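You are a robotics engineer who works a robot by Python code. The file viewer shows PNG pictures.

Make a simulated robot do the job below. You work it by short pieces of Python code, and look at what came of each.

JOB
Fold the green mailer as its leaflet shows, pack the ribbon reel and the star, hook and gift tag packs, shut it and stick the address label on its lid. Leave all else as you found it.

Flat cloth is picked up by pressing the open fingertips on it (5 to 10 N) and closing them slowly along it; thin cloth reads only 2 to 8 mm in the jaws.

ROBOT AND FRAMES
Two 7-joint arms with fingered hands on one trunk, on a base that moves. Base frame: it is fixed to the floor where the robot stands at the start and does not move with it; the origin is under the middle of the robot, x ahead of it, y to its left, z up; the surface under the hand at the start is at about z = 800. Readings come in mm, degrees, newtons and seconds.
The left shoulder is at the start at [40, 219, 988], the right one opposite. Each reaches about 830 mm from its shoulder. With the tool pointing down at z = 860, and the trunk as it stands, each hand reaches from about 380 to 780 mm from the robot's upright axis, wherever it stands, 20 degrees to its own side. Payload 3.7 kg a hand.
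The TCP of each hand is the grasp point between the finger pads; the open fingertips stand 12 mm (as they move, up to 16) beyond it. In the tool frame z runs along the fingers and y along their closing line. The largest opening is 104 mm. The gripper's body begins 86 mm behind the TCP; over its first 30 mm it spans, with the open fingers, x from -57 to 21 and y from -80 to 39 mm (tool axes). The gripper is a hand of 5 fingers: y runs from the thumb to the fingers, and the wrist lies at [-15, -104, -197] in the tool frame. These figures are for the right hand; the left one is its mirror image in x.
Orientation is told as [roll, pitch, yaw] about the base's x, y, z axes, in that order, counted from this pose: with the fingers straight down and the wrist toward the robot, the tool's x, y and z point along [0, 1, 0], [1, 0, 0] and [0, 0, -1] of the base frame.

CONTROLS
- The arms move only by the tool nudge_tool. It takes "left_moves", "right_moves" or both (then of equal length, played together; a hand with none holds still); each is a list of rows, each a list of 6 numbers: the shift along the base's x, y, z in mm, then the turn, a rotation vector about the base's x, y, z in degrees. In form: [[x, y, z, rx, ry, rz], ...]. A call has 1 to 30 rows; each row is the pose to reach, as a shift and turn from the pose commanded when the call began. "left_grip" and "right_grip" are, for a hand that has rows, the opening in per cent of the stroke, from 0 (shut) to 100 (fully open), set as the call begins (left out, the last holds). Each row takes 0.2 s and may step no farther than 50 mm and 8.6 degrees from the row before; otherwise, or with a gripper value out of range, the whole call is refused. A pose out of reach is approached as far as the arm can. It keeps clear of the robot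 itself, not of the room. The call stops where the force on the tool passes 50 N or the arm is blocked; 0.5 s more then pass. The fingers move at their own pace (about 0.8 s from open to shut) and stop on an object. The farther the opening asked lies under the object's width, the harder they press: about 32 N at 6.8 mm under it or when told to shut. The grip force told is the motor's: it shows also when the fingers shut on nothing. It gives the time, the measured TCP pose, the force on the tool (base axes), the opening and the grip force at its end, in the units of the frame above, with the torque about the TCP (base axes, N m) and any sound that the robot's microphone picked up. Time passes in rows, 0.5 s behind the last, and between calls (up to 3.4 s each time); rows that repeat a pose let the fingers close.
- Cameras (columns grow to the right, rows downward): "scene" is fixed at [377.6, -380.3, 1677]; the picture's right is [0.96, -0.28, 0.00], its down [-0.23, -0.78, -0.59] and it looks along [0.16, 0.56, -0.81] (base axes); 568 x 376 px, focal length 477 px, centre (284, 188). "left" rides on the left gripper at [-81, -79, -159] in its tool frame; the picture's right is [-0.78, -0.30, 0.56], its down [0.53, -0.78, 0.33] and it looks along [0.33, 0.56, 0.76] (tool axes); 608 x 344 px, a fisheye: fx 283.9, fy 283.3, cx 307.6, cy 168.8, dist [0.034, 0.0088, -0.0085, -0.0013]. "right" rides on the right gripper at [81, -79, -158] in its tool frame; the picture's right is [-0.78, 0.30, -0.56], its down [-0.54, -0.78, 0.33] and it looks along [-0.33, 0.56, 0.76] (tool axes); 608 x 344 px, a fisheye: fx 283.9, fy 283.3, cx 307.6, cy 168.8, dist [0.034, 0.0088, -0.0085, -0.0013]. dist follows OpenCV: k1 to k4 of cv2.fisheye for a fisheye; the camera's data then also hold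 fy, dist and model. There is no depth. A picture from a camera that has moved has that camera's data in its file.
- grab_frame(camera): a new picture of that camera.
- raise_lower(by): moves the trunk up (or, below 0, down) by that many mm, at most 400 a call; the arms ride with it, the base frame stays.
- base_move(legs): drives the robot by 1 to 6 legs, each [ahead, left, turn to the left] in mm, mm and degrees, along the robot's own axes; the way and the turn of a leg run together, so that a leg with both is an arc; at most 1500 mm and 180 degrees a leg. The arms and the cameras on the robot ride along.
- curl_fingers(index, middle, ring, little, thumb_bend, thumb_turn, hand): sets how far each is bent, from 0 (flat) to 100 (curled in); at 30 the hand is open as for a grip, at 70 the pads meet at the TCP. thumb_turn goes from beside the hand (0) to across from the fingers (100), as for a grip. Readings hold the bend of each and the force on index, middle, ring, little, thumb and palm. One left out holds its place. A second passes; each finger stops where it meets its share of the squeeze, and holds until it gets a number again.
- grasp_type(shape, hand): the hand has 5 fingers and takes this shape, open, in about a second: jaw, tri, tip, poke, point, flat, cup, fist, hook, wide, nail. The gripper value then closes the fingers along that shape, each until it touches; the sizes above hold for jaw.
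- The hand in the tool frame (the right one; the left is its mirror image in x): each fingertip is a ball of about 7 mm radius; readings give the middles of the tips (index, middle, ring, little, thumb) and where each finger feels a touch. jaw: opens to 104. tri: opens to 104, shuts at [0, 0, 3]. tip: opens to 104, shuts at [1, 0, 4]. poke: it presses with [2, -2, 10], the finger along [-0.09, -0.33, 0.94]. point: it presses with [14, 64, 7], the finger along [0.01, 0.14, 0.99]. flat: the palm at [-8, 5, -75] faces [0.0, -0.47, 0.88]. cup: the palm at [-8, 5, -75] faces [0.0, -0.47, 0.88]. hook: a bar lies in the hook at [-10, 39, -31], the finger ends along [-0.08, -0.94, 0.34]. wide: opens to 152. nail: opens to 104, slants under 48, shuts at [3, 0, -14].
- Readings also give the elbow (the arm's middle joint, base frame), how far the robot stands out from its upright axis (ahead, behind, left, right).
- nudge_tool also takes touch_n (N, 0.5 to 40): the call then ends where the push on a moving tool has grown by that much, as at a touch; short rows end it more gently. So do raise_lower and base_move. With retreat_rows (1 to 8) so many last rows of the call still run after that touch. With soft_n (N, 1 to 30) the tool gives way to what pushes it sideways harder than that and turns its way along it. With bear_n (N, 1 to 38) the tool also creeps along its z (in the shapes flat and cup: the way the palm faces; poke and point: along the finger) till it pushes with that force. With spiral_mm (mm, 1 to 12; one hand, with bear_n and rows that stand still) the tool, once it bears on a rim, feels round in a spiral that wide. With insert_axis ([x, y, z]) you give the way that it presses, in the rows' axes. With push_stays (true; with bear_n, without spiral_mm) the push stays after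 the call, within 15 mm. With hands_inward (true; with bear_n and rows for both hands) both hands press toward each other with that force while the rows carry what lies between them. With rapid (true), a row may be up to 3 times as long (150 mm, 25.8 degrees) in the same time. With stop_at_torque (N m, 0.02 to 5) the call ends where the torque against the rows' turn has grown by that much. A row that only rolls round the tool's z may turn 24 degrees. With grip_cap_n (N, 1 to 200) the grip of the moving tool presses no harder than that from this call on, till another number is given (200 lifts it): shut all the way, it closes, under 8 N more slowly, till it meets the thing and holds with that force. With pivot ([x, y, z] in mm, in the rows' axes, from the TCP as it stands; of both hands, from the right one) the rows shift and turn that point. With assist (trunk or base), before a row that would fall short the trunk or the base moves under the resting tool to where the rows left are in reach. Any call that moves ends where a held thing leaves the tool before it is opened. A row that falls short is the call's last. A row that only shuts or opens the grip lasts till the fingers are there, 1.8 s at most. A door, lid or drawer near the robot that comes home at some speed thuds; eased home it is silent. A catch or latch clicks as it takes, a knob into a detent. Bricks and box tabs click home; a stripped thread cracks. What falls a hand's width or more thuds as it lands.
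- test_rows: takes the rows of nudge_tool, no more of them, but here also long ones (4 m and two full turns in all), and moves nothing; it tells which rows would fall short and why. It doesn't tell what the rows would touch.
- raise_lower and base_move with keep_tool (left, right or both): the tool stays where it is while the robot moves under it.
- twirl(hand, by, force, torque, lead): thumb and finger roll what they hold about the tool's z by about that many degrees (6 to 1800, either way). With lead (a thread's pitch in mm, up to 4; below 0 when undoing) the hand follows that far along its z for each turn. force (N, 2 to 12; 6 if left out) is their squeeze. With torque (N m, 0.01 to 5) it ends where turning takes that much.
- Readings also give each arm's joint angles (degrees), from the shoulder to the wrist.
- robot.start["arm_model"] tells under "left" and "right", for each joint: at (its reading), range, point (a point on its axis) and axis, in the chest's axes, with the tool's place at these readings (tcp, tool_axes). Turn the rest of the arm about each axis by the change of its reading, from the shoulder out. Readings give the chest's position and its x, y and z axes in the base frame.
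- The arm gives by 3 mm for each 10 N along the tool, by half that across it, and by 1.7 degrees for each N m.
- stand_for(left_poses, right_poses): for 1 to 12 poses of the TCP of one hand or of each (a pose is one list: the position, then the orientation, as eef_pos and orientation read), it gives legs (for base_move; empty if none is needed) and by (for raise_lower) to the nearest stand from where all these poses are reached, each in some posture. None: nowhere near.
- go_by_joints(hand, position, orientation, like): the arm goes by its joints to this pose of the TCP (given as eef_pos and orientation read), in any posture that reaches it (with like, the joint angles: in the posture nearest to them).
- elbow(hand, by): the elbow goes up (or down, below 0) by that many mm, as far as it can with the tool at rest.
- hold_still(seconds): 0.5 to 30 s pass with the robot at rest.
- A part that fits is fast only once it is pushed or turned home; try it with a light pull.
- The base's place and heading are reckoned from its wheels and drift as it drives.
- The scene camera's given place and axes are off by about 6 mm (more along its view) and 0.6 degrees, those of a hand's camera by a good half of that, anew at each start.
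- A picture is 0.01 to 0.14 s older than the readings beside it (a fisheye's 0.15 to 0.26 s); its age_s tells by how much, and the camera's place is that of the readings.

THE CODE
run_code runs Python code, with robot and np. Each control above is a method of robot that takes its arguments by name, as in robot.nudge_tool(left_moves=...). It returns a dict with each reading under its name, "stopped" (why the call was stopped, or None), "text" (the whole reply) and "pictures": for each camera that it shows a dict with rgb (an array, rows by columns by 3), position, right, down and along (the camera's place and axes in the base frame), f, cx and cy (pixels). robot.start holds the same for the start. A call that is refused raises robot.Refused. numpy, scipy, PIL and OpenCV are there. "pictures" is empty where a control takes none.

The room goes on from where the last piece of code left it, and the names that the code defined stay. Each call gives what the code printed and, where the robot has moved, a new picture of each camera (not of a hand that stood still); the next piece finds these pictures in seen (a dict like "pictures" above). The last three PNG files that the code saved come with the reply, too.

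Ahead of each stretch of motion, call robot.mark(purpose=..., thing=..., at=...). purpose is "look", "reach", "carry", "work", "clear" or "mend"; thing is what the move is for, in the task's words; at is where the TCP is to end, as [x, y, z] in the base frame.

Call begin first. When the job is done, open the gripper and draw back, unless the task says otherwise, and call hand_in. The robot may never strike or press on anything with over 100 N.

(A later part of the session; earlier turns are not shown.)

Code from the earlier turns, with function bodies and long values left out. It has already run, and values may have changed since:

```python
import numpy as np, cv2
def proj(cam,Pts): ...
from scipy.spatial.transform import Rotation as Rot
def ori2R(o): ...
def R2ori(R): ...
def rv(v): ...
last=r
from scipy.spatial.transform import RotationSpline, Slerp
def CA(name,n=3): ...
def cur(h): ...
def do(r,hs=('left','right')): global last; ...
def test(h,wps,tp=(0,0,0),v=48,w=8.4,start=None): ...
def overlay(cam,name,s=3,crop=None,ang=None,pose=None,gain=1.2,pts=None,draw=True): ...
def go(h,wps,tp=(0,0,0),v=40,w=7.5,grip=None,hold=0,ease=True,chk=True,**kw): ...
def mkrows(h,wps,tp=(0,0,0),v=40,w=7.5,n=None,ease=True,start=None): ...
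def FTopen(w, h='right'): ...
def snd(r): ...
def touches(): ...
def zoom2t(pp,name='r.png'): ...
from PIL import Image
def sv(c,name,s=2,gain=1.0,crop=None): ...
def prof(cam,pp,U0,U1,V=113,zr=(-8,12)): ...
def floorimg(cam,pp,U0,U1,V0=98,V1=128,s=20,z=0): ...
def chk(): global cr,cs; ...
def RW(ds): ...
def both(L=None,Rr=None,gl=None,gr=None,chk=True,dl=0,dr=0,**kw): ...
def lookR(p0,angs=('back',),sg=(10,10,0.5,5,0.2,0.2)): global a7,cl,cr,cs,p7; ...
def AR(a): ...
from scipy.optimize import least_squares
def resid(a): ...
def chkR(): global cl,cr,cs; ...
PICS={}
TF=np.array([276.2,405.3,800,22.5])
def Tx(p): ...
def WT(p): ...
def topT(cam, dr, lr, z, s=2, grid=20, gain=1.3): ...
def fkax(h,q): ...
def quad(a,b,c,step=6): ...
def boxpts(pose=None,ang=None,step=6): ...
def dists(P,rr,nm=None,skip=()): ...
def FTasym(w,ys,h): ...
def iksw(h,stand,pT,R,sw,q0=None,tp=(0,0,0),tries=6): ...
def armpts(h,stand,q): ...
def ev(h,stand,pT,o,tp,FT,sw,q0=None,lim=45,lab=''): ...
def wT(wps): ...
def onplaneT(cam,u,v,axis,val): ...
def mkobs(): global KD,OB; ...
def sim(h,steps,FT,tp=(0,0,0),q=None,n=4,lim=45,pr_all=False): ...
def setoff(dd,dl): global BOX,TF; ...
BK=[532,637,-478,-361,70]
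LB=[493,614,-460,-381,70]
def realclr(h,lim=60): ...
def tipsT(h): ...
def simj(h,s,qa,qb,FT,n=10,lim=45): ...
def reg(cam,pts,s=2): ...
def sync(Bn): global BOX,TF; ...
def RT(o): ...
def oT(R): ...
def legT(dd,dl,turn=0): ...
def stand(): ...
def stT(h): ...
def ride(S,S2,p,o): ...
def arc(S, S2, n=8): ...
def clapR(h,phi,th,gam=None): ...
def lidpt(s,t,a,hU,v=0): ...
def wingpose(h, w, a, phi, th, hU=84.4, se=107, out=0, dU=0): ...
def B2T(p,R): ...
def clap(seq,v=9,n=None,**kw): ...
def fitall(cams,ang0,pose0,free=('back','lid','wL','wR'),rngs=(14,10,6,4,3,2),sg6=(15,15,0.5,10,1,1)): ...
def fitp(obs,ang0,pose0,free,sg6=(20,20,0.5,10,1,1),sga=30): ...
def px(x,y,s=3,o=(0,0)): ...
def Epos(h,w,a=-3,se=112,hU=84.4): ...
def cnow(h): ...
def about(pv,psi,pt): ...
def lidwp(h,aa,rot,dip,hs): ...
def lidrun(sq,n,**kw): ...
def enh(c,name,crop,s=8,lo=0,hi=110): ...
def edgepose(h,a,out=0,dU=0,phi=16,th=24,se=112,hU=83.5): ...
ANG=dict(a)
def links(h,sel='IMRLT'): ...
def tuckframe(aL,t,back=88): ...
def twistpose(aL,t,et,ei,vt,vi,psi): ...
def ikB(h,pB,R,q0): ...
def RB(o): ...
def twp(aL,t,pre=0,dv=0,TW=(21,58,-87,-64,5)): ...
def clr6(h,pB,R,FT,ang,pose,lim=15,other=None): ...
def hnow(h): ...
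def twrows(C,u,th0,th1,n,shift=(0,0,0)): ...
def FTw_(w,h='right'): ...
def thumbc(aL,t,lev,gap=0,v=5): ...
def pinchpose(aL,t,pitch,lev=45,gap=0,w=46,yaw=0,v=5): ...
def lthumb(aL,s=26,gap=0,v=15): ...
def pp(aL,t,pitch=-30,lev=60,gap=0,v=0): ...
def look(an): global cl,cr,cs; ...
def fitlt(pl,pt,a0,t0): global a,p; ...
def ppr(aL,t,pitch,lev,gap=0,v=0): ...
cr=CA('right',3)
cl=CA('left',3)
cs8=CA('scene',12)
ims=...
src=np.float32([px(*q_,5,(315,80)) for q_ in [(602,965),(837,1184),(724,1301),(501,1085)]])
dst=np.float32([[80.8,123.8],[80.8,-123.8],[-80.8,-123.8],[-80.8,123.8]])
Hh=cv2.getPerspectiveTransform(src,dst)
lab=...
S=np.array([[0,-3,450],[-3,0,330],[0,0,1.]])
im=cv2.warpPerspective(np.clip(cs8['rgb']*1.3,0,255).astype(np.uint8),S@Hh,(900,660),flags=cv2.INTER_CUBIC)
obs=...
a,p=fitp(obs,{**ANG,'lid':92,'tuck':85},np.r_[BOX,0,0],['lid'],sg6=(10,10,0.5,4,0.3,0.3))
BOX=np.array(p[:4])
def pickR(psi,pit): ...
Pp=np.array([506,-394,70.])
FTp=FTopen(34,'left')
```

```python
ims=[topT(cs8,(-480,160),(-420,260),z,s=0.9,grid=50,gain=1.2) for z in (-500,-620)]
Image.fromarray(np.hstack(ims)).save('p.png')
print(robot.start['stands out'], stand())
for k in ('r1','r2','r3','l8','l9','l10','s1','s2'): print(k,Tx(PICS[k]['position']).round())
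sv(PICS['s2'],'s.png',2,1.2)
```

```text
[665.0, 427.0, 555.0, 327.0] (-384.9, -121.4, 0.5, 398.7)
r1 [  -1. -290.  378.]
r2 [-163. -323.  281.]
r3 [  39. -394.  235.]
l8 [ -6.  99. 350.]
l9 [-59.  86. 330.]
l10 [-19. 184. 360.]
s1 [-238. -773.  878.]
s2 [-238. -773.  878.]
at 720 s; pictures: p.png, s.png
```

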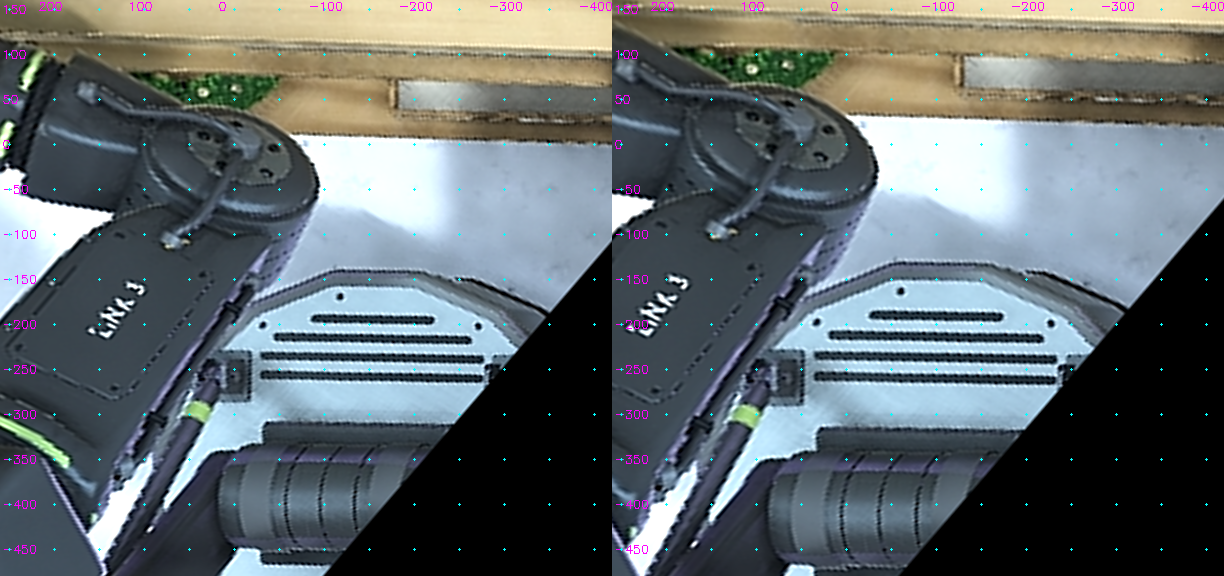

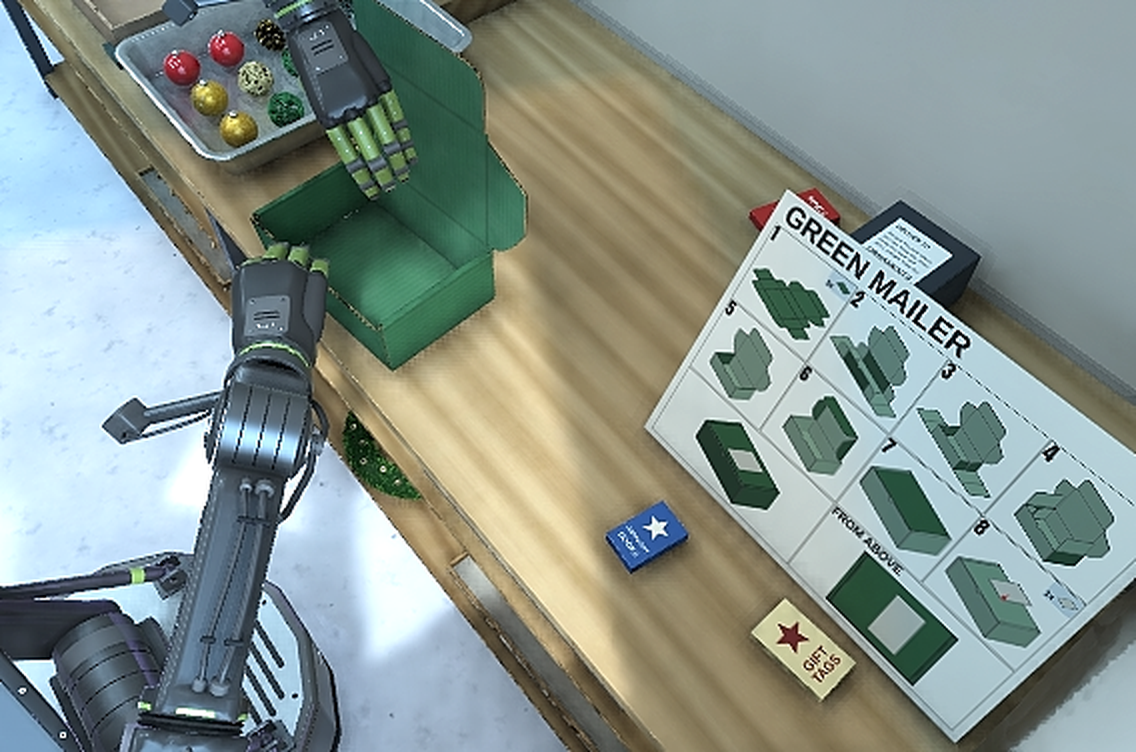

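```python
S=stand(); S2=(-295,-285,-52,S[3]); v_,SS=arc(S,S2,4); print(v_)
Rp=pickR(52,30); oP=R2ori(Rp); print(oP)
Pm=np.array([285,-175,175.]); pl,Rl=cur('left'); pl=Tx(pl); ol=oT(Rl); print(pl,ol)
zd=Rp[:,2]; Ppre=Pp-zd*55+[0,0,6]
steps=[(S,pl,ol),(S,pl+[8,-5,60],ol),(S,Pm,oP)]+[(s_,Pm,oP) for s_ in SS[1:]]+[(S2,np.array([400,-290,135.]),oP),(S2,Ppre,oP),(S2,Pp-3*zd,oP)]
q=sim('left',steps,FTp)
pr,Rr_=cur('right'); pr=Tx(pr); orr=oT(Rr_); print(pr,orr)
Prt=np.array([S[0]+330,S[1]-170,205.]); ort=[0,-15,5]
st=[(S,pr,orr),(S,Prt,ort)]+[(s_,*ride(S,s_,Prt,ort)) for s_ in SS[1:]]
q=sim('right',st,FTopen(60),lim=120)
```

```text
[ 157.5 -112.2]
[  0. -60. -52.]
[202.5  -9.4  68.1] [-19.9  14.1  13.7]
[210 -14 128] [-20  14  14] q [ 61  27 -56  81  50 -76  64] e0 D491 elb [-90 229 270] {'boxH': (-3, 'T3')}
[ 285 -175  175] [  0 -60 -52] q [ 59  16 -72  55  19  23  41] e0 D559 elb [-80 168 245] {}
[ 285 -175  175] [  0 -60 -52] q [ 39  41 -52  85  23  13  32] e0 D477 elb [-57 205 215] {}
[ 285 -175  175] [  0 -60 -52] q [  3  57 -19 103  30  13  24] e0 D413 elb [-52 210 221] {}
[ 285 -175  175] [  0 -60 -52] q [-46  55  25 111  32  23  25] e0 D380 elb [-61 186 265] {}
[ 285 -175  175] [  0 -60 -52] q [-66  33  48 109  12  36  46] e0 D388 elb [-96 114 282] {}
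[ 400 -290  135] [  0 -60 -52] q [-32  48  26  90  12  26  42] e0 D460 elb [ 32  42 216] {'boxA': (43, 'wr')}
[ 477 -356  104] [  0 -60 -52] q [-2 50  3 65  7 30 44] e0 D535 elb [102 -42 198] {'boxA': (36, 'fore')}
[ 504 -392   72] [  0 -60 -52] q [16 45 -7 46  2 38 45] e0 D576 elb [ 126 -106  190] {'boxA': (21, 'elb'), 'labelH': (8, 'T3'), 'blockH': (13, 'M3')}
[ 65.1 -46.1 112.8] [ 0.1 -5.3 23.5]
[ -55 -291  205] [  0 -15   5] q [  41   39  -34  144   40 -115   55] e59 D228 elb [-164 -531  219] {'boxH': (51, 'T3')}
[ -66 -394  205] [  0 -15  -8] q [ 113   55 -114  144   56  -75   90] e61 D228 elb [-237 -662  467] {'wallA': (116, 'up')}
[-100 -491  205] [  0 -15 -21] q [ 119   54 -121  144   56  -71   92] e61 D228 elb [-326 -708  489] {'wallA': (71, 'up')}
[-155 -578  205] [  0 -15 -34] q [ 120   53 -121  144   56  -71   92] e61 D228 elb [-424 -737  490] {'wallA': (41, 'up')}
[-229 -650  205] [  0 -15 -48] q [ 120   53 -121  144   56  -71   92] e61 D228 elb [-527 -744  490] {'wallA': (33, 'up')}
at 720 s; pictures: none, as the robot has not moved
```

```python
S2=(-293,-270,-50,S[3]); v_,SS=arc(S,S2,4); print(v_)
Pm=np.array([305,-195,190.])
steps=[(S,pl,ol),(S,pl+[12,-5,50],ol),(S,Pm,oP)]+[(s_,Pm,oP) for s_ in SS[1:]]+[(S2,np.array([400,-290,140.]),oP),(S2,Ppre,oP),(S2,Pp-3*zd,oP)]
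q=sim('left',steps,FTp)
Prt=np.array([45,-255,150.]); ort=[0,-8,22]
st=[(S,pr,orr),(S,Prt,ort)]+[(s_,*ride(S,s_,Prt,ort)) for s_ in SS[1:]]
q=sim('right',st,FTopen(60),lim=120)
pathL=wT([(pl+[10,-4,40],ol),(pl+[35,-40,100],R2ori(Slerp([0,1],Rot.from_matrix([ori2R(ol),Rp]))(0.3).as_matrix())),(Pm,oP)])
pathR=wT([(pr+[-8,-70,28],orr),(Prt,ort)])
test('right',pathR); test('left',pathL)
```

```text
[150.5 -99.7]
[214 -14 118] [-20  14  14] q [ 61  27 -56  79  50 -75  63] e0 D497 elb [-90 226 267] {'boxH': (-5, 'T3')}
[ 305 -195  190] [  0 -60 -52] q [ 63  11 -76  47  21  25  43] e0 D575 elb [-64 139 264] {}
[ 305 -195  190] [  0 -60 -52] q [ 46  37 -57  80  24  12  33] e0 D494 elb [-36 187 225] {}
[ 305 -195  190] [  0 -60 -52] q [ 15  54 -27  99  29  10  26] e0 D427 elb [-29 196 218] {}
[ 305 -195  190] [  0 -60 -52] q [-33  57  17 110  33  16  25] e0 D384 elb [-36 183 249] {}
[ 305 -195  190] [  0 -60 -52] q [-66  43  45 112  28  29  32] e0 D377 elb [-54 137 296] {}
[ 400 -290  140] [  0 -60 -52] q [-30  54  18  91  29  24  28] e0 D456 elb [ 50  64 232] {}
[ 477 -356  104] [  0 -60 -52] q [  5  53 -10  65  21  30  35] e0 D537 elb [115 -27 209] {}
[ 504 -392   72] [  0 -60 -52] q [ 22  46 -21  45  14  37  38] e0 D579 elb [136 -94 200] {'boxA': (29, 'elb'), 'labelH': (8, 'T3'), 'blockH': (13, 'M3')}
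[  45 -255  150] [ 0 -8 22] q [ 27  37 -31 133  31 -86  31] e0 D283 elb [-211 -524  176] {'boxH': (27, 'T3')}
[  40 -374  150] [ 0 -8  9] q [ 27  37 -31 133  31 -86  31] e0 D283 elb [-268 -581  176] {}
[  10 -490  150] [ 0 -8 -3] q [ 27  37 -31 133  31 -86  31] e0 D283 elb [-336 -624  176] {}
[ -46 -595  150] [  0  -8 -16] q [ 27  37 -31 133  31 -86  31] e0 D283 elb [-413 -651  176] {}
[-123 -687  150] [  0  -8 -28] q [ 27  37 -31 133  31 -86  31] e0 D283 elb [-493 -660  176] {'wallA': (118, 'up'), 'wallH': (81, 'L2')}
every row is in reach
right fingertips at the last pose, as now bent (base frame): [[443.0, 238.0, 951.0], [454.0, 225.0, 951.0], [466.0, 213.0, 955.0], [477.0, 205.0, 967.0], [376.0, 151.0, 943.0]]
every row is in reach
left fingertips at the last pose, as now bent (base frame): [[636.0, 358.0, 998.0], [644.0, 373.0, 998.0], [649.0, 388.0, 1001.0], [647.0, 407.0, 1008.0], [629.0, 369.0, 980.0]]
at 720 s; pictures: scene
```

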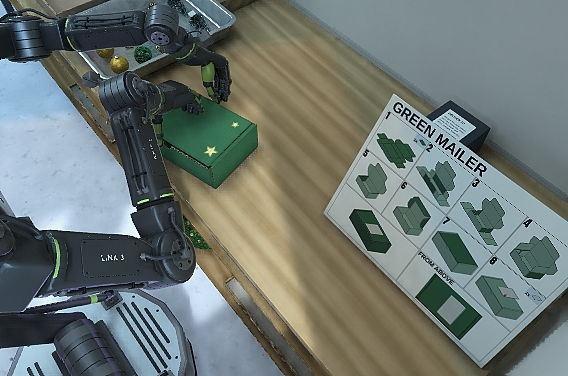

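```python
robot.mark(purpose='reach',thing='address label',at=WT(Pp).round().tolist())
rowsL=mkrows('left',pathL,v=36,w=7.5); rowsR=mkrows('right',pathR,v=36); print(len(rowsL),len(rowsR))
r=both(rowsL,rowsR,gr=4); stT('left'); stT('right')
r=do(robot.grasp_type(shape='tri',hand='left'),('left',))
cl=CA('left',3); cs=CA('scene',3); sv(cl,'l.png',2,1.3)
print(np.array(last['left_fingertips']).round())
```

```text
15 8
t 724.2 stopped: None | chest z 1199.7 base [-28.9, 145.8, 25.1]
  left tcpB [ 156.5 -197.   189.1] oB [  0.7 -59.7 -67.4] FB [0.5 0.2 0.5] w 5.0 ff [0.0, 0.0, 0.1, 0.0, 0.1, 0.0] q [ 68  12 -85  49  37  26  35] elb [-111.  224.  277.]
  right tcpB [-110.3 -189.   147. ] oB [-0.2 -7.9  7.5] FB [-0.3 -0.2 -0.4] w 4.6 ff [0.0, 0.0, 0.0, 0.1, 0.0, 0.1] q [ 29  40 -35 133  32 -85  34] elb [-424. -399.  191.]
  >> left joints allow a turn about the tool's z of [30.0, -40.0]
  >> right joints allow a turn about the tool's z of [40.0, -230.0]
left T [ 305.4 -196.1  191.6] [  0.7 -59.7 -53. ] elb [-58. 146. 279.] base [-387. -122.] 0.6 chest 399.70000000000005
right T [  45.  -254.6  149.5] [-0.2 -7.9 21.9] elb [-207. -536.  193.] base [-387. -122.] 0.6 chest 399.70000000000005
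t 725.1 stopped: None | chest z 1199.7 base [-28.9, 145.8, 25.1]
  left tcpB [ 156.5 -197.   189.1] oB [  0.7 -59.7 -67.3] FB [-1.2 -0.6  0.2] w 97.4 ff [0.1, 0.0, 0.0, 0.1, 0.0, 0.0] q [ 68  12 -85  49  37  26  35] elb [-111.  223.  279.]
[[-10.  58.   3.]
 [  9.  57.   5.]
 [ 25.  -8. -53.]
 [ 36.  -9. -59.]
 [ -1. -58.   3.]]
at 726 s; pictures: scene, right, left, l.png
```

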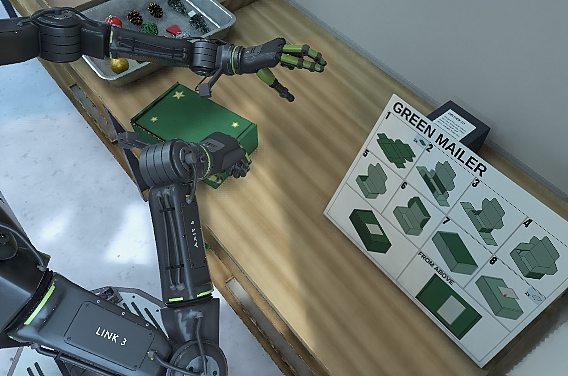

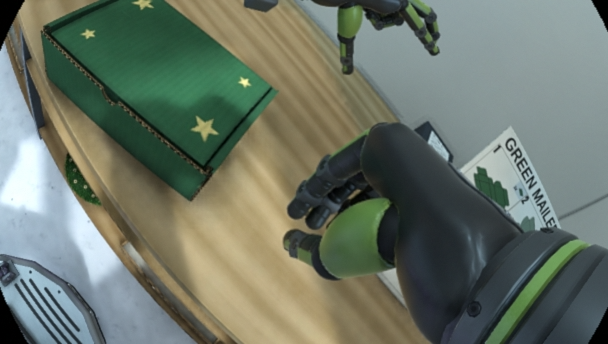

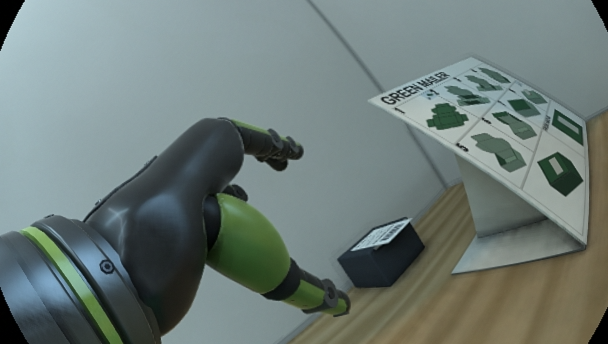

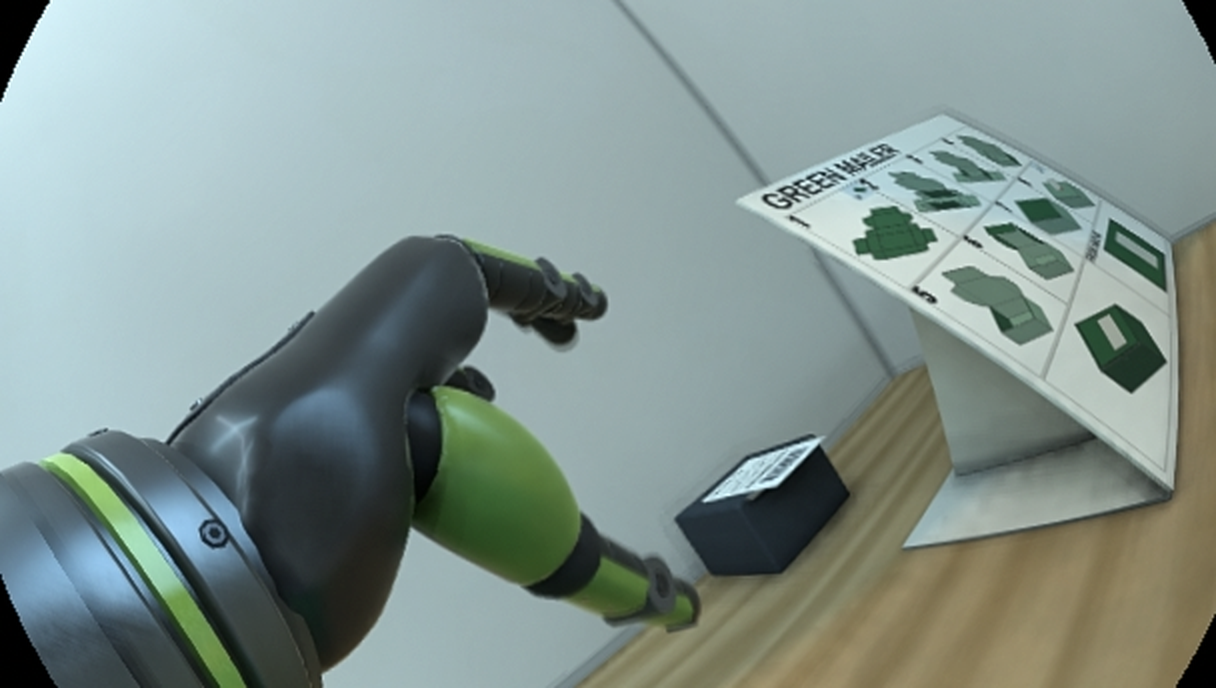

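```python
PICS['l11']=cl; PICS['r11']=CA('right',5); PICS['s3']=cs
TFa=TF.copy(); BOXa=BOX.copy()
S=stand(); v_,SS=arc(S,S2,4); print(S,v_)
robot.mark(purpose='reach',thing='address label',at=WT(Pp).round().tolist())
r=do(robot.base_move(legs=[[round(v_[0],1),round(v_[1],1),round(S2[2]-S[2],1)]],keep_tool='left')); stT('left'); stT('right'); snd(r); realclr('left',80); realclr('right',100)
cl=CA('left',4); sv(cl,'l.png',2,1.3)
```

```text
(-384.1, -124.2, 0.5, 399.7) [148.5 -97.4]
t 732.9 stopped: None | chest z 1199.3 base [57.6, 112.6, -2.5]
  left tcpB [ 155.9 -191.1  188.1] oB [  0.4 -60.  -66.9] FB [ 0.9 -0.1 -0.3] w 97.3 ff [0.0, 0.0, 0.0, 0.0, 0.0, 0.0] q [ 12  61 -28 102  54  14   5] elb [-55. 274. 242.]
  right tcpB [-215.2 -420.5  146.8] oB [ -0.3  -7.9 -19.8] FB [ 0.5  0.4 -0.2] w 4.6 ff [0.0, 0.1, 0.1, 0.0, 0.0, 0.0] q [ 30  40 -35 133  32 -85  34] elb [-591. -464.  188.]
  >> cut short leg 1
left T [ 303.3 -190.5  190.6] [  0.4 -60.  -52.5] elb [-16. 207. 245.] base [-322. -188.] -27.0 chest 399.29999999999995
right T [   0.8 -504.9  149.3] [-0.3 -7.9 -5.4] elb [-352. -640.  190.] base [-322. -188.] -27.0 chest 399.29999999999995
SOUND: [] []
arm {'box': (78, 'wr')} hand {}
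arm {} hand {}
at 734 s; pictures: scene, right, left, l.png
```

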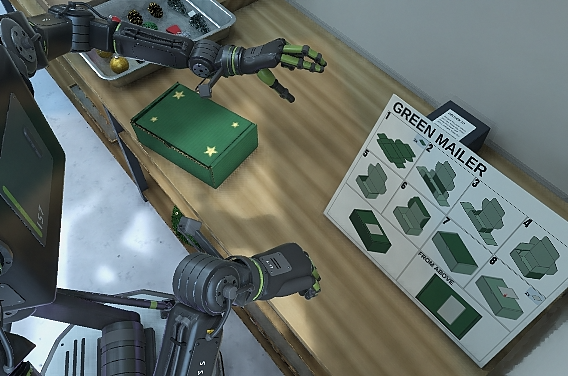

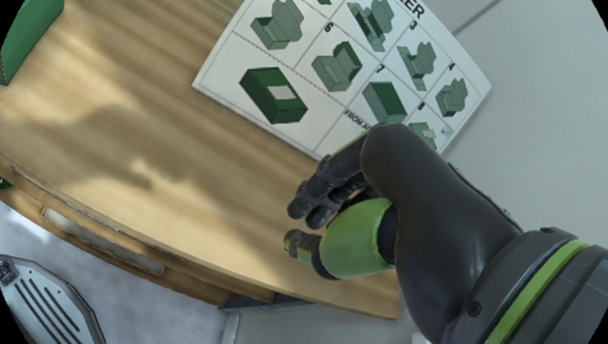

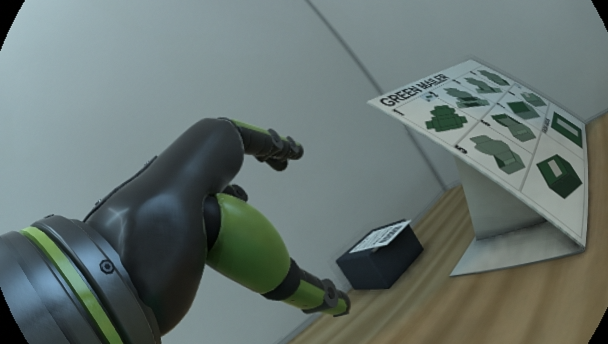

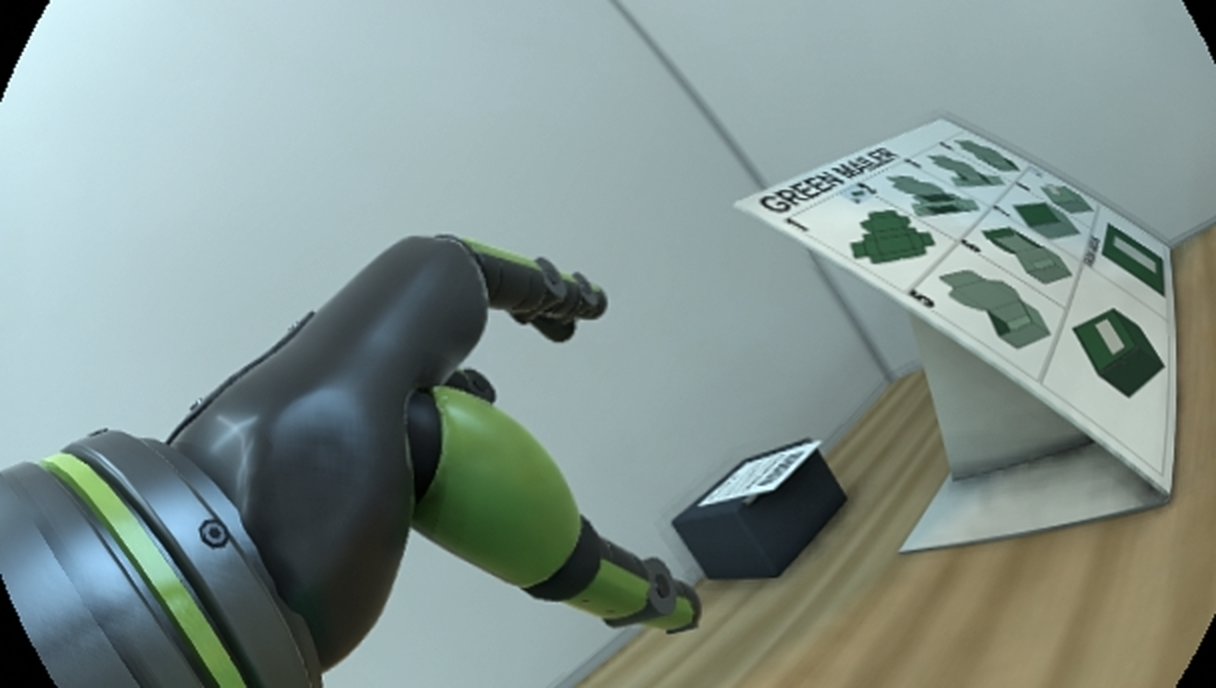

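```python
print(r['text'][:600])
PICS['l12']=cl
Pm2=np.array([425,-305,140.]); S=stand(); v_,SS=arc(S,S2,4)
FTt=np.array([[-10,24,4],[9,24,5],[25,-8,-53],[36,-9,-59],[-1,-25,3.]])
q=sim('left',[(S,Tx(cur('left')[0]),oP),(S,Pm2,oP)]+[(s_,Pm2,oP) for s_ in SS[1:]]+[(S2,Pp-3*zd,oP)],FTp)
r=go('left',wT([(Pm2,oP)]),v=36,grip=34); stT('left')
cl=CA('left',4); PICS['l13']=cl
S=stand(); v_,SS=arc(S,S2,4)
r=do(robot.base_move(legs=[[round(v_[0],1),round(v_[1],1),round(S2[2]-S[2],1)]],keep_tool='left')); stT('left'); stT('right'); snd(r); realclr('left',80); realclr('right',100)
cl=CA('left',4); PICS['l14']=cl; sv(cl,'l.png',2,1.4); print(np.array(last['left_fingertips']).round())
```

```text
t: 732.9
left_eef_pos: [627.6, 370.0, 990.6]
left_orientation: [0.4, -60.0, -28.0]
left_ft_force: [0.8, 0.5, -0.3]
left_ft_torque: [0.01, -0.01, 0.0]
left_gripper_width: 97.3
left_gripper_force: 0.2
left_shape: tri
left_bend: [30.0, 30.0, 95.0, 96.0, 35.0, 97.0]
left_finger forces: [0.0, 0.0, 0.0, 0.0, 0.0, 0.0]
left_fingertips: [[-9.6, 58.3, 2.7], [7.8, 58.9, 4.1], [25.4, -7.5, -55.0], [35.9, -8.0, -61.3], [0.0, -59.6, 0.6]]
left_joint angles: [12.2, 61.2, -28.2, 101.9, 53.9, 13.9, 5.2]
left_elbow: [171.9, 599.5, 1044.7]
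right_eef_pos: [482.7, -41.5, 949.3]
right_orientation: [-0.3, -7.9, 19.
[ 425 -305  140] [  0 -60 -52] q [ 50  37 -62  55  37  26  25] e0 D560 elb [ 77  49 238] {}
[ 425 -305  140] [  0 -60 -52] q [ 39  48 -52  67  43  24  19] e0 D531 elb [ 87  63 235] {}
[ 425 -305  140] [  0 -60 -52] q [ 25  58 -41  76  51  25  13] e0 D506 elb [ 95  67 244] {}
[ 425 -305  140] [  0 -60 -52] q [  8  68 -31  82  62  31   7] e0 D487 elb [109  64 275] {}
[ 425 -305  140] [  0 -60 -52] q [-13  80 -26  85  78  47   3] e0 D475 elb [139  38 336] {}
[ 504 -392   72] [  0 -60 -52] q [ 30  53 -48  45  45  41  25] e0 D579 elb [158 -87 231] {'labelH': (12, 'I3'), 'blockH': (13, 'M3')}
t 738.0 stopped: None | chest z 1198.8 base [57.5, 112.7, -2.4]
  left tcpB [ 245.6 -334.6  136. ] oB [  0.2 -60.1 -66.9] FB [-0.   0.4 -0.6] w 35.8 ff [0.0, 0.0, 0.0, 0.1, 0.1, 0.0] q [ 50  37 -61  56  37  25  25] elb [ -4. 101. 233.]
  >> left joints allow a turn about the tool's z of [60.0, -50.0]
left T [ 425.8 -307.2  138.5] [  0.2 -60.1 -52.5] elb [ 76.  53. 235.] base [-322. -188.] -26.9 chest 398.79999999999995
t 741.9 stopped: None | chest z 1199.0 base [112.3, 49.3, -24.9]
  left tcpB [ 249.  -325.7  137. ] oB [  0.3 -59.9 -66.2] FB [ 0.7 -0.2 -0.7] w 35.8 ff [0.1, 0.1, 0.0, 0.0, 0.0, 0.0] q [-15  80 -23  86  78  45   2] elb [ 49.  81. 332.]
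  right tcpB [-374.3 -563.2  147. ] oB [ -0.3  -7.8 -42.3] FB [-0.2 -0.1  0.4] w 4.6 ff [0.1, 0.0, 0.0, 0.1, 0.0, 0.0] q [ 30  40 -35 133  32 -85  34] elb [-739. -459.  186.]
left T [ 426.9 -297.8  139.5] [  0.3 -59.9 -51.8] elb [132.  46. 334.] base [-299. -269.] -49.4 chest 399.0
right T [-117.9 -682.6  149.5] [ -0.3  -7.8 -27.9] elb [-497. -673.  189.] base [-299. -269.] -49.4 chest 399.0
SOUND: [] []
arm {'box': (70, 'wr')} hand {}
arm {} hand {'wall': (91, 'palmL')}
[[ -8.  26.   4.]
 [  9.  24.   3.]
 [ 25.  -8. -55.]
 [ 36.  -8. -62.]
 [  0. -26.   3.]]
at 742 s; pictures: scene, right, left, l.png
```

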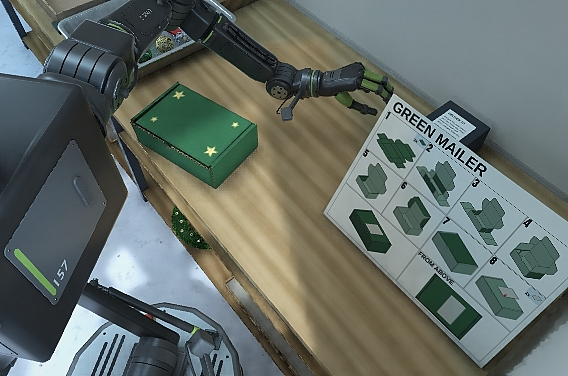

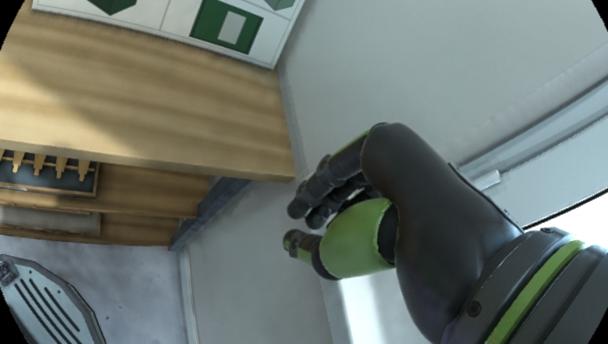

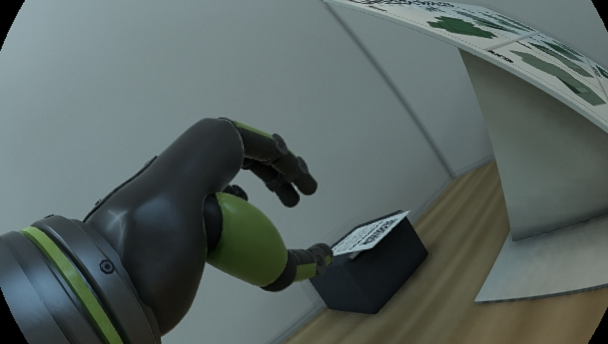

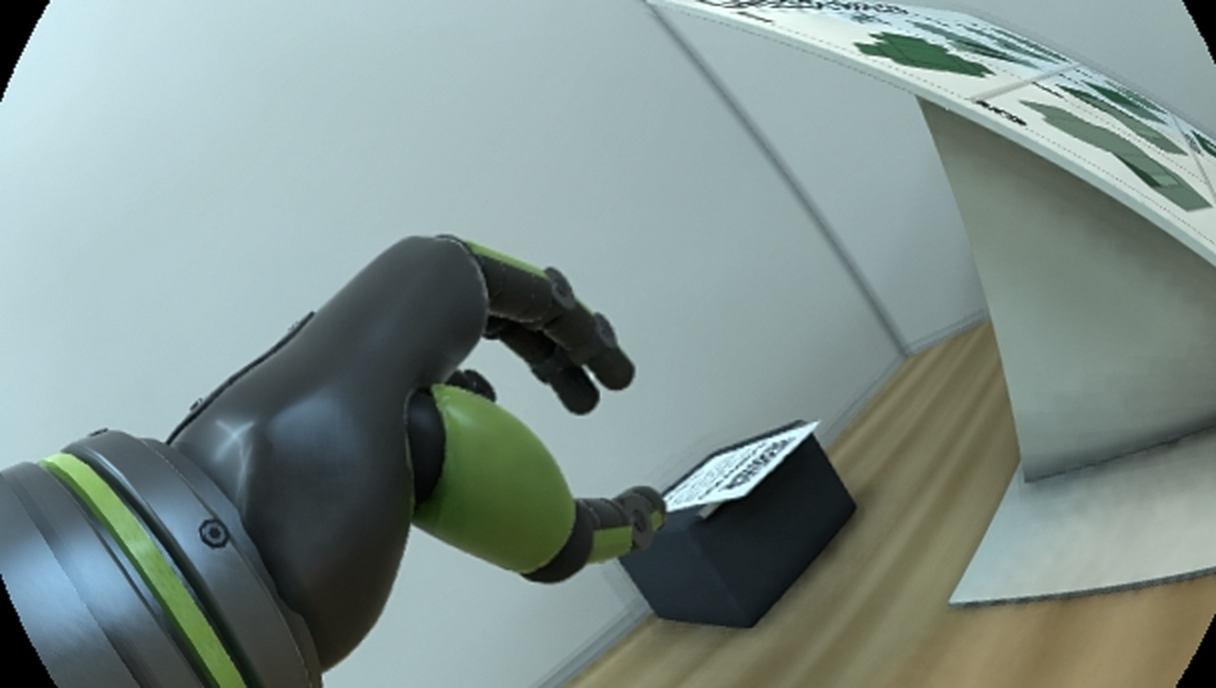

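```python
sv(PICS['l14'],'l.png',8,1.5,(300,195,445,325)); sv(PICS['l12'],'r.png',8,1.5,(325,205,435,300)); sv(PICS['l13'],'s.png',8,1.5,(300,195,445,325))
for k in ('l11','l12','l13','l14'): print(k,Tx(PICS[k]['position']).round(1))
```

```text
l11 [ 130.4 -106.5  201.4]
l12 [ 129.1 -104.3  200. ]
l13 [ 250.9 -220.6  148.4]
l14 [ 251.2 -212.8  148.8]
at 742 s; pictures: l.png, r.png, s.png
```

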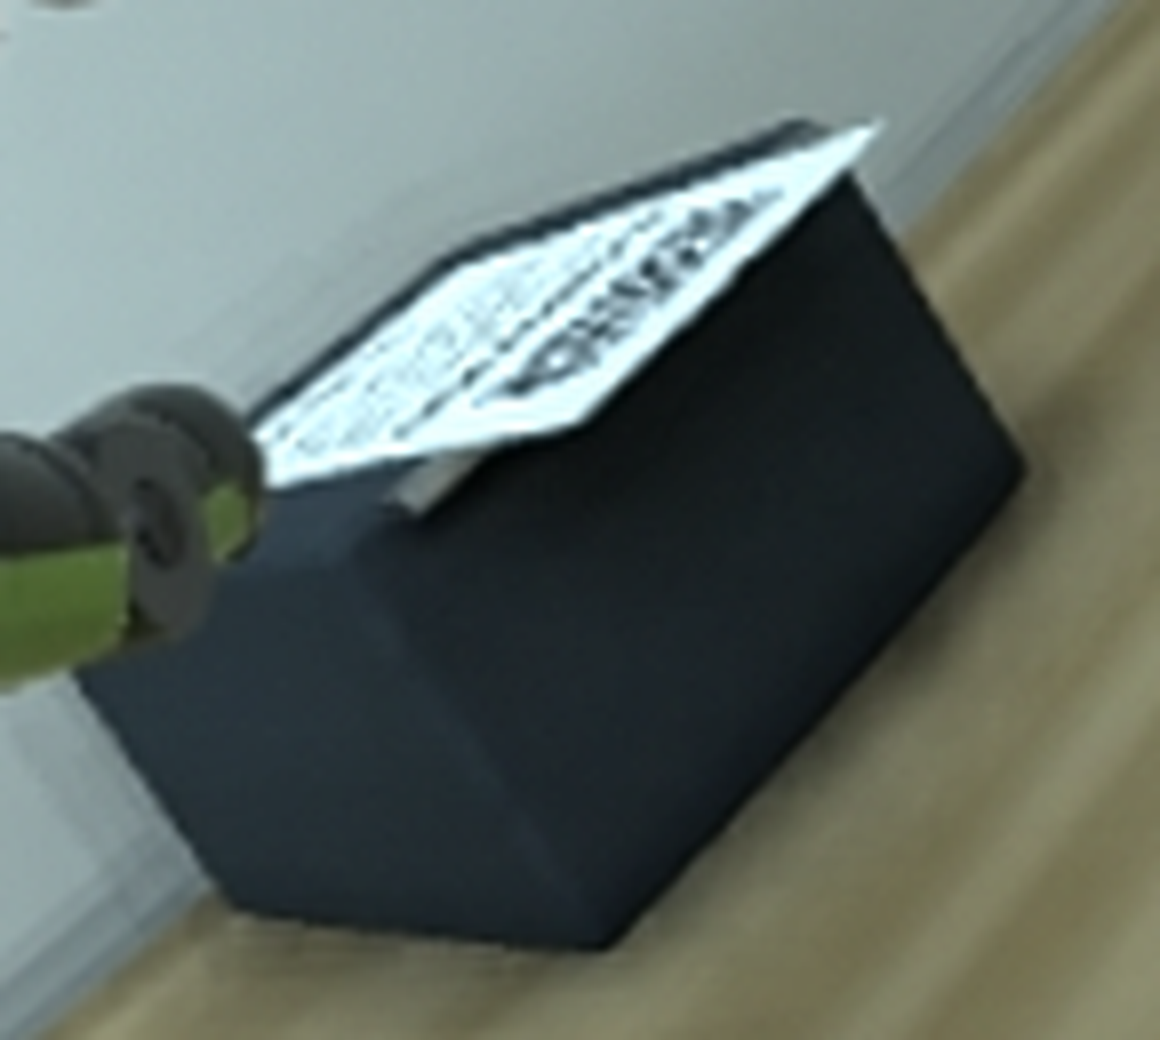

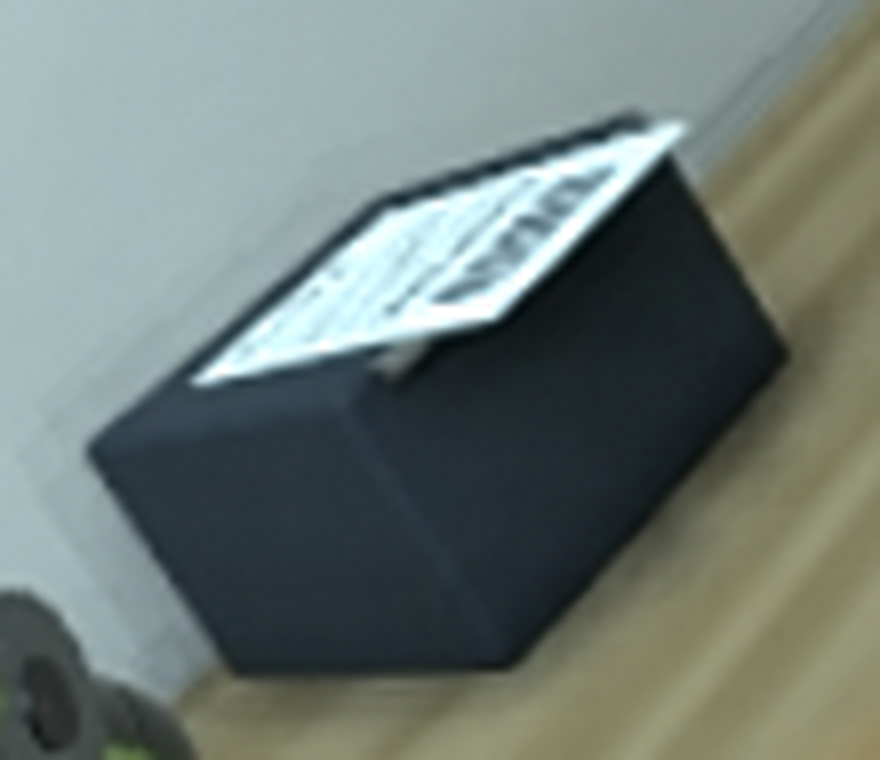

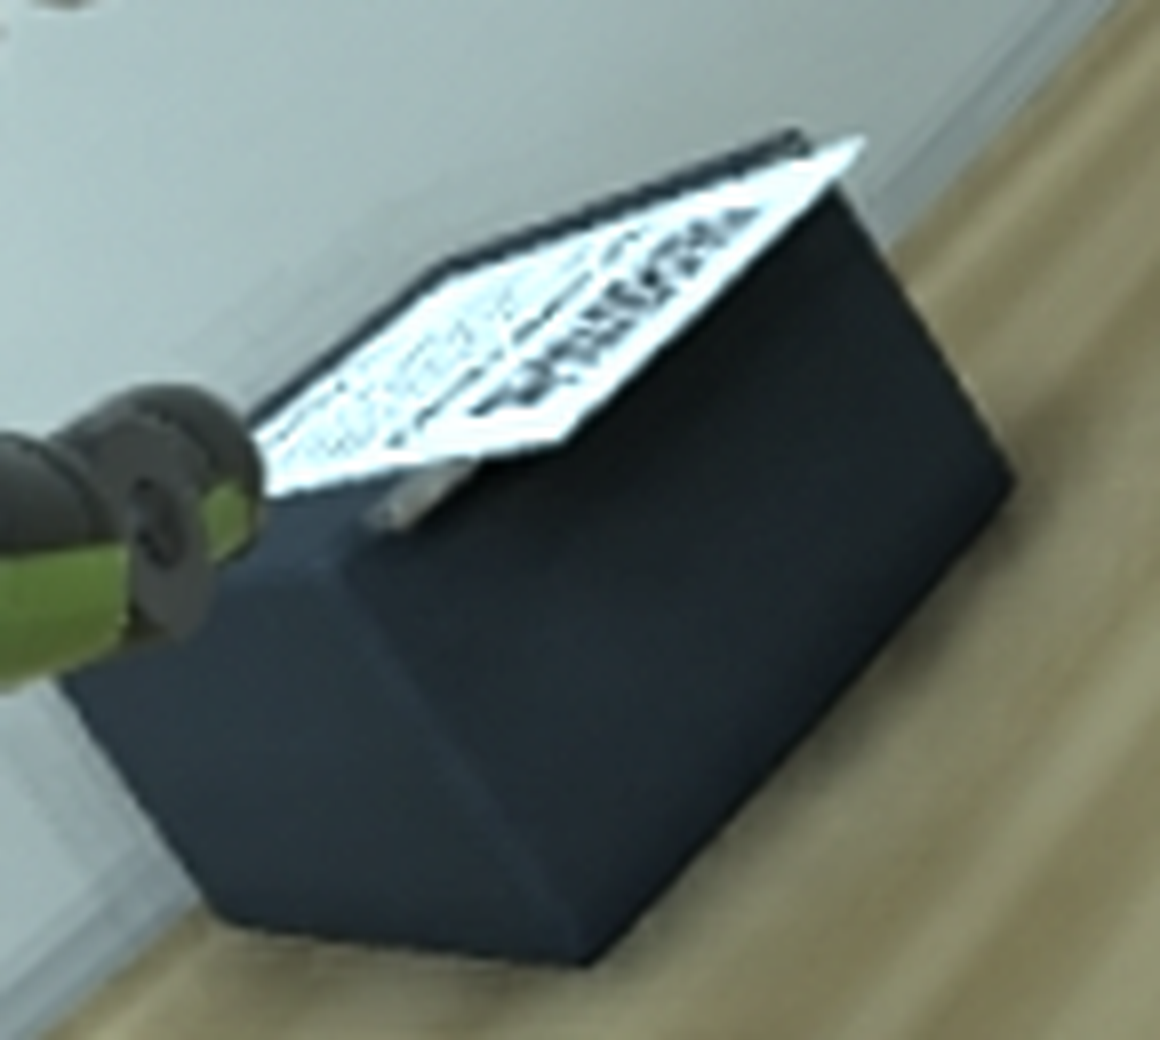

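```python
O={'l7':(4,(320,0),{'Lfl':(190,165),'Lnl':(738,499),'Lnr':(1021,69),'Tbl':(55,213),'Bfl':(575,624)}),
'l5':(5,(350,210),{'Lnr':(236,117),'Lnl':(591,324),'Lfr':(129,603),'Bfr':(395,153),'Bfl':(856,412),'Tbr':(66,627)}),
'l12':(8,(325,205),{'Lfl':(188,383),'Lnl':(497,321),'Lnr':(688,122),'Lfr':(392,211),'Bbl':(236,675),'Bfl':(515,669),'Bfr':(792,353),'Tbl':(87,454)}),
'l13':(8,(300,195),{'Lnl':(566,442),'Lnr':(866,136),'Lfr':(452,280),'Bbl':(220,922),'Bfl':(590,968),'Bfr':(1017,482)}),
'l14':(8,(300,195),{'Lnl':(581,425),'Lnr':(886,120),'Lfr':(462,266),'Bbl':(232,908),'Bfl':(608,951),'Bfr':(1028,468)})}
grp={'l7':0,'l5':1,'l12':2,'l13':2,'l14':3}
def model(z):
    Lw,Ll,Lz,bw,b0,b1,bh=z[:7]
    return {'Lnl':(0,Lw/2,Lz),'Lnr':(0,-Lw/2,Lz),'Lfl':(Ll,Lw/2,Lz),'Lfr':(Ll,-Lw/2,Lz),'Bfl':(b0,bw/2,0),'Bfr':(b0,-bw/2,0),'Bbl':(b1,bw/2,0),'Tbl':(b1,bw/2,bh),'Tbr':(b1,-bw/2,bh)}
def res(z):
    M=model(z); out=[]
    for k,(s,o,pts) in O.items():
        g=z[7+3*grp[k]:10+3*grp[k]]
        for n,xy in pts.items():
            P=WT(rv([0,0,g[2]])@np.array(M[n])+[g[0],g[1],0]); out.append(proj(PICS[k],P[None])[0]-np.array(px(*xy,s,o)))
    return np.concatenate(out)
s=least_squares(res,np.r_[78,120,70,117,39,144,69,[493,-420,0]*4],loss='soft_l1',f_scale=0.5); z=s.x
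print(z[:7].round(1)); print(z[7:].reshape(4,3).round(1)); print(np.abs(s.fun).mean().round(2),np.abs(s.fun).max().round(1))
zL=z.copy()
```

```text
[ 76.6 116.2  74.1 118.3  33.9 144.   71.6]
[[ 482.  -422.9   -0.4]
 [ 478.8 -434.2   -1. ]
 [ 487.5 -419.    -0.3]
 [ 491.6 -413.9    0.8]]
0.4 1.5
at 742 s; pictures: none, as the robot has not moved
```

```python
LB=[491.6,608,-452,-375.6,73]; BK=[525.5,636,-473,-355,71]; mkobs()
Rp=pickR(51,28); oP=R2ori(Rp); zd=Rp[:,2]; hd=np.array([zd[0],zd[1],0]); hd/=np.linalg.norm(hd)
Pp=np.array([506.5,-394,73.]); Ptcp=Pp-3.5*zd
Ppre=Ptcp-hd*52+[0,0,4]
robot.mark(purpose='reach',thing='address label',at=WT(Ptcp).round().tolist())
r=go('left',wT([(Ppre+[-18,22,20],oP),(Ppre,oP)]),v=22); stT('left'); realclr('left',60)
cl=CA('left',4); PICS['l15']=cl
g=zL[16:19]; M=model(zL); pts=WT(np.array([rv([0,0,g[2]])@np.array(M[n])+[g[0],g[1],0] for n in M]))
overlay(cl,'l.png',5,(230,130,460,330),gain=1.5,pts=pts,draw=False)
```

```text
t 744.1 stopped: None | chest z 1198.4 base [112.3, 49.4, -24.9]
  left tcpB [ 279.8 -389.8   77.3] oB [  0.3 -62.  -65.9] FB [ 0.1 -0.7  0.5] w 35.8 ff [0.0, 0.0, 0.1, 0.1, 0.0, 0.0] q [ 14  59 -36  60  52  41  16] elb [ 36.  11. 230.]
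  >> left joints allow a turn about the tool's z of [240.0, -80.0]
left T [ 472.7 -352.2   79.8] [  0.3 -62.  -51.5] elb [137. -24. 233.] base [-299. -269.] -49.4 chest 398.4000000000001
arm {'box': (49, 'fore')} hand {'block': (40, 'M3'), 'label': (25, 'I3')}
at 744 s; pictures: scene, left, l.png
```

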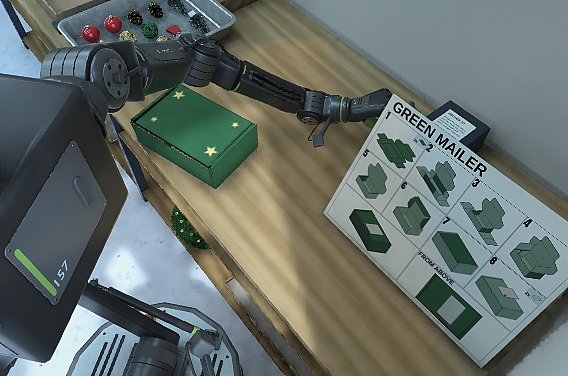

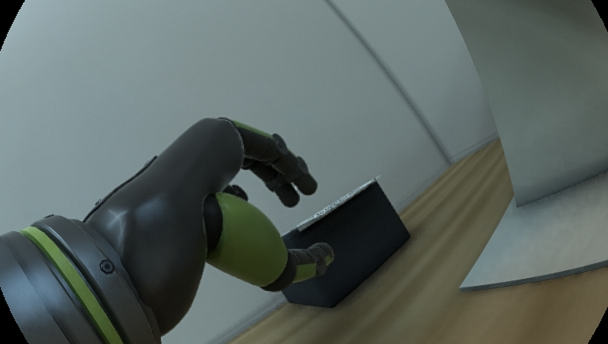

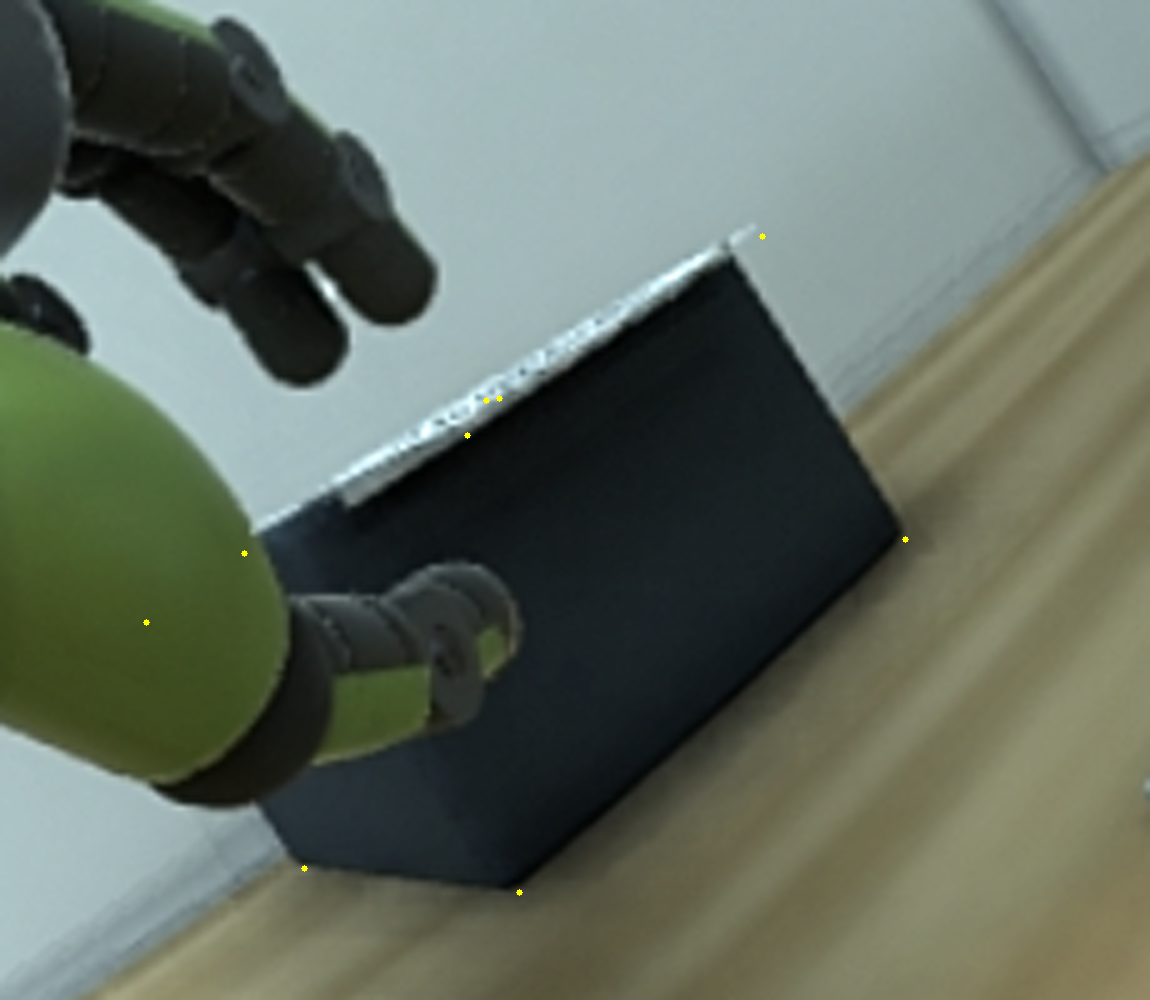

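```python
Pp=np.array([506.5,-393,74.5]); Ptcp=Pp-3.5*zd
r=go('left',wT([(Ptcp,oP)]),v=7,touch_n=2.5); stT('left'); realclr('left',45); touches()
cl=CA('left',4); PICS['l16']=cl; cs=CA('scene',4)
overlay(cl,'l.png',5,(230,110,460,330),gain=1.6,pts=pts,draw=False); sv(cs,'s.png',6,1.3,(330,70,500,170))
p_,R_=cur('left'); print(Tx(p_+np.array(last['left_fingertips'])@R_.T).round(1))
```

```text
t 746.6 stopped: None | chest z 1198.4 base [112.3, 49.4, -24.9]
  left tcpB [ 300.7 -433.5   73. ] oB [  0.3 -62.  -65.3] FB [-0.9 -0.5  0.5] w 35.8 ff [0.1, 0.0, 0.1, 0.0, 0.0, 0.0] q [ 28  52 -42  46  43  41  23] elb [ 32. -48. 217.]
  >> left joints allow a turn about the tool's z of [40.0, -40.0]
left T [ 503.8 -389.3   75.5] [  0.3 -62.  -50.9] elb [147. -82. 219.] base [-299. -269.] -49.4 chest 398.4000000000001
arm {} hand {'block': (18, 'M3'), 'label': (12, 'T3')}
[[ 507.5 -406.9   96. ]
 [ 519.6 -394.1   95.5]
 [ 490.4 -333.    94.8]
 [ 494.1 -321.2   97.9]
 [ 497.9 -381.6   50.9]]
at 747 s; pictures: scene, left, l.png, s.png
```

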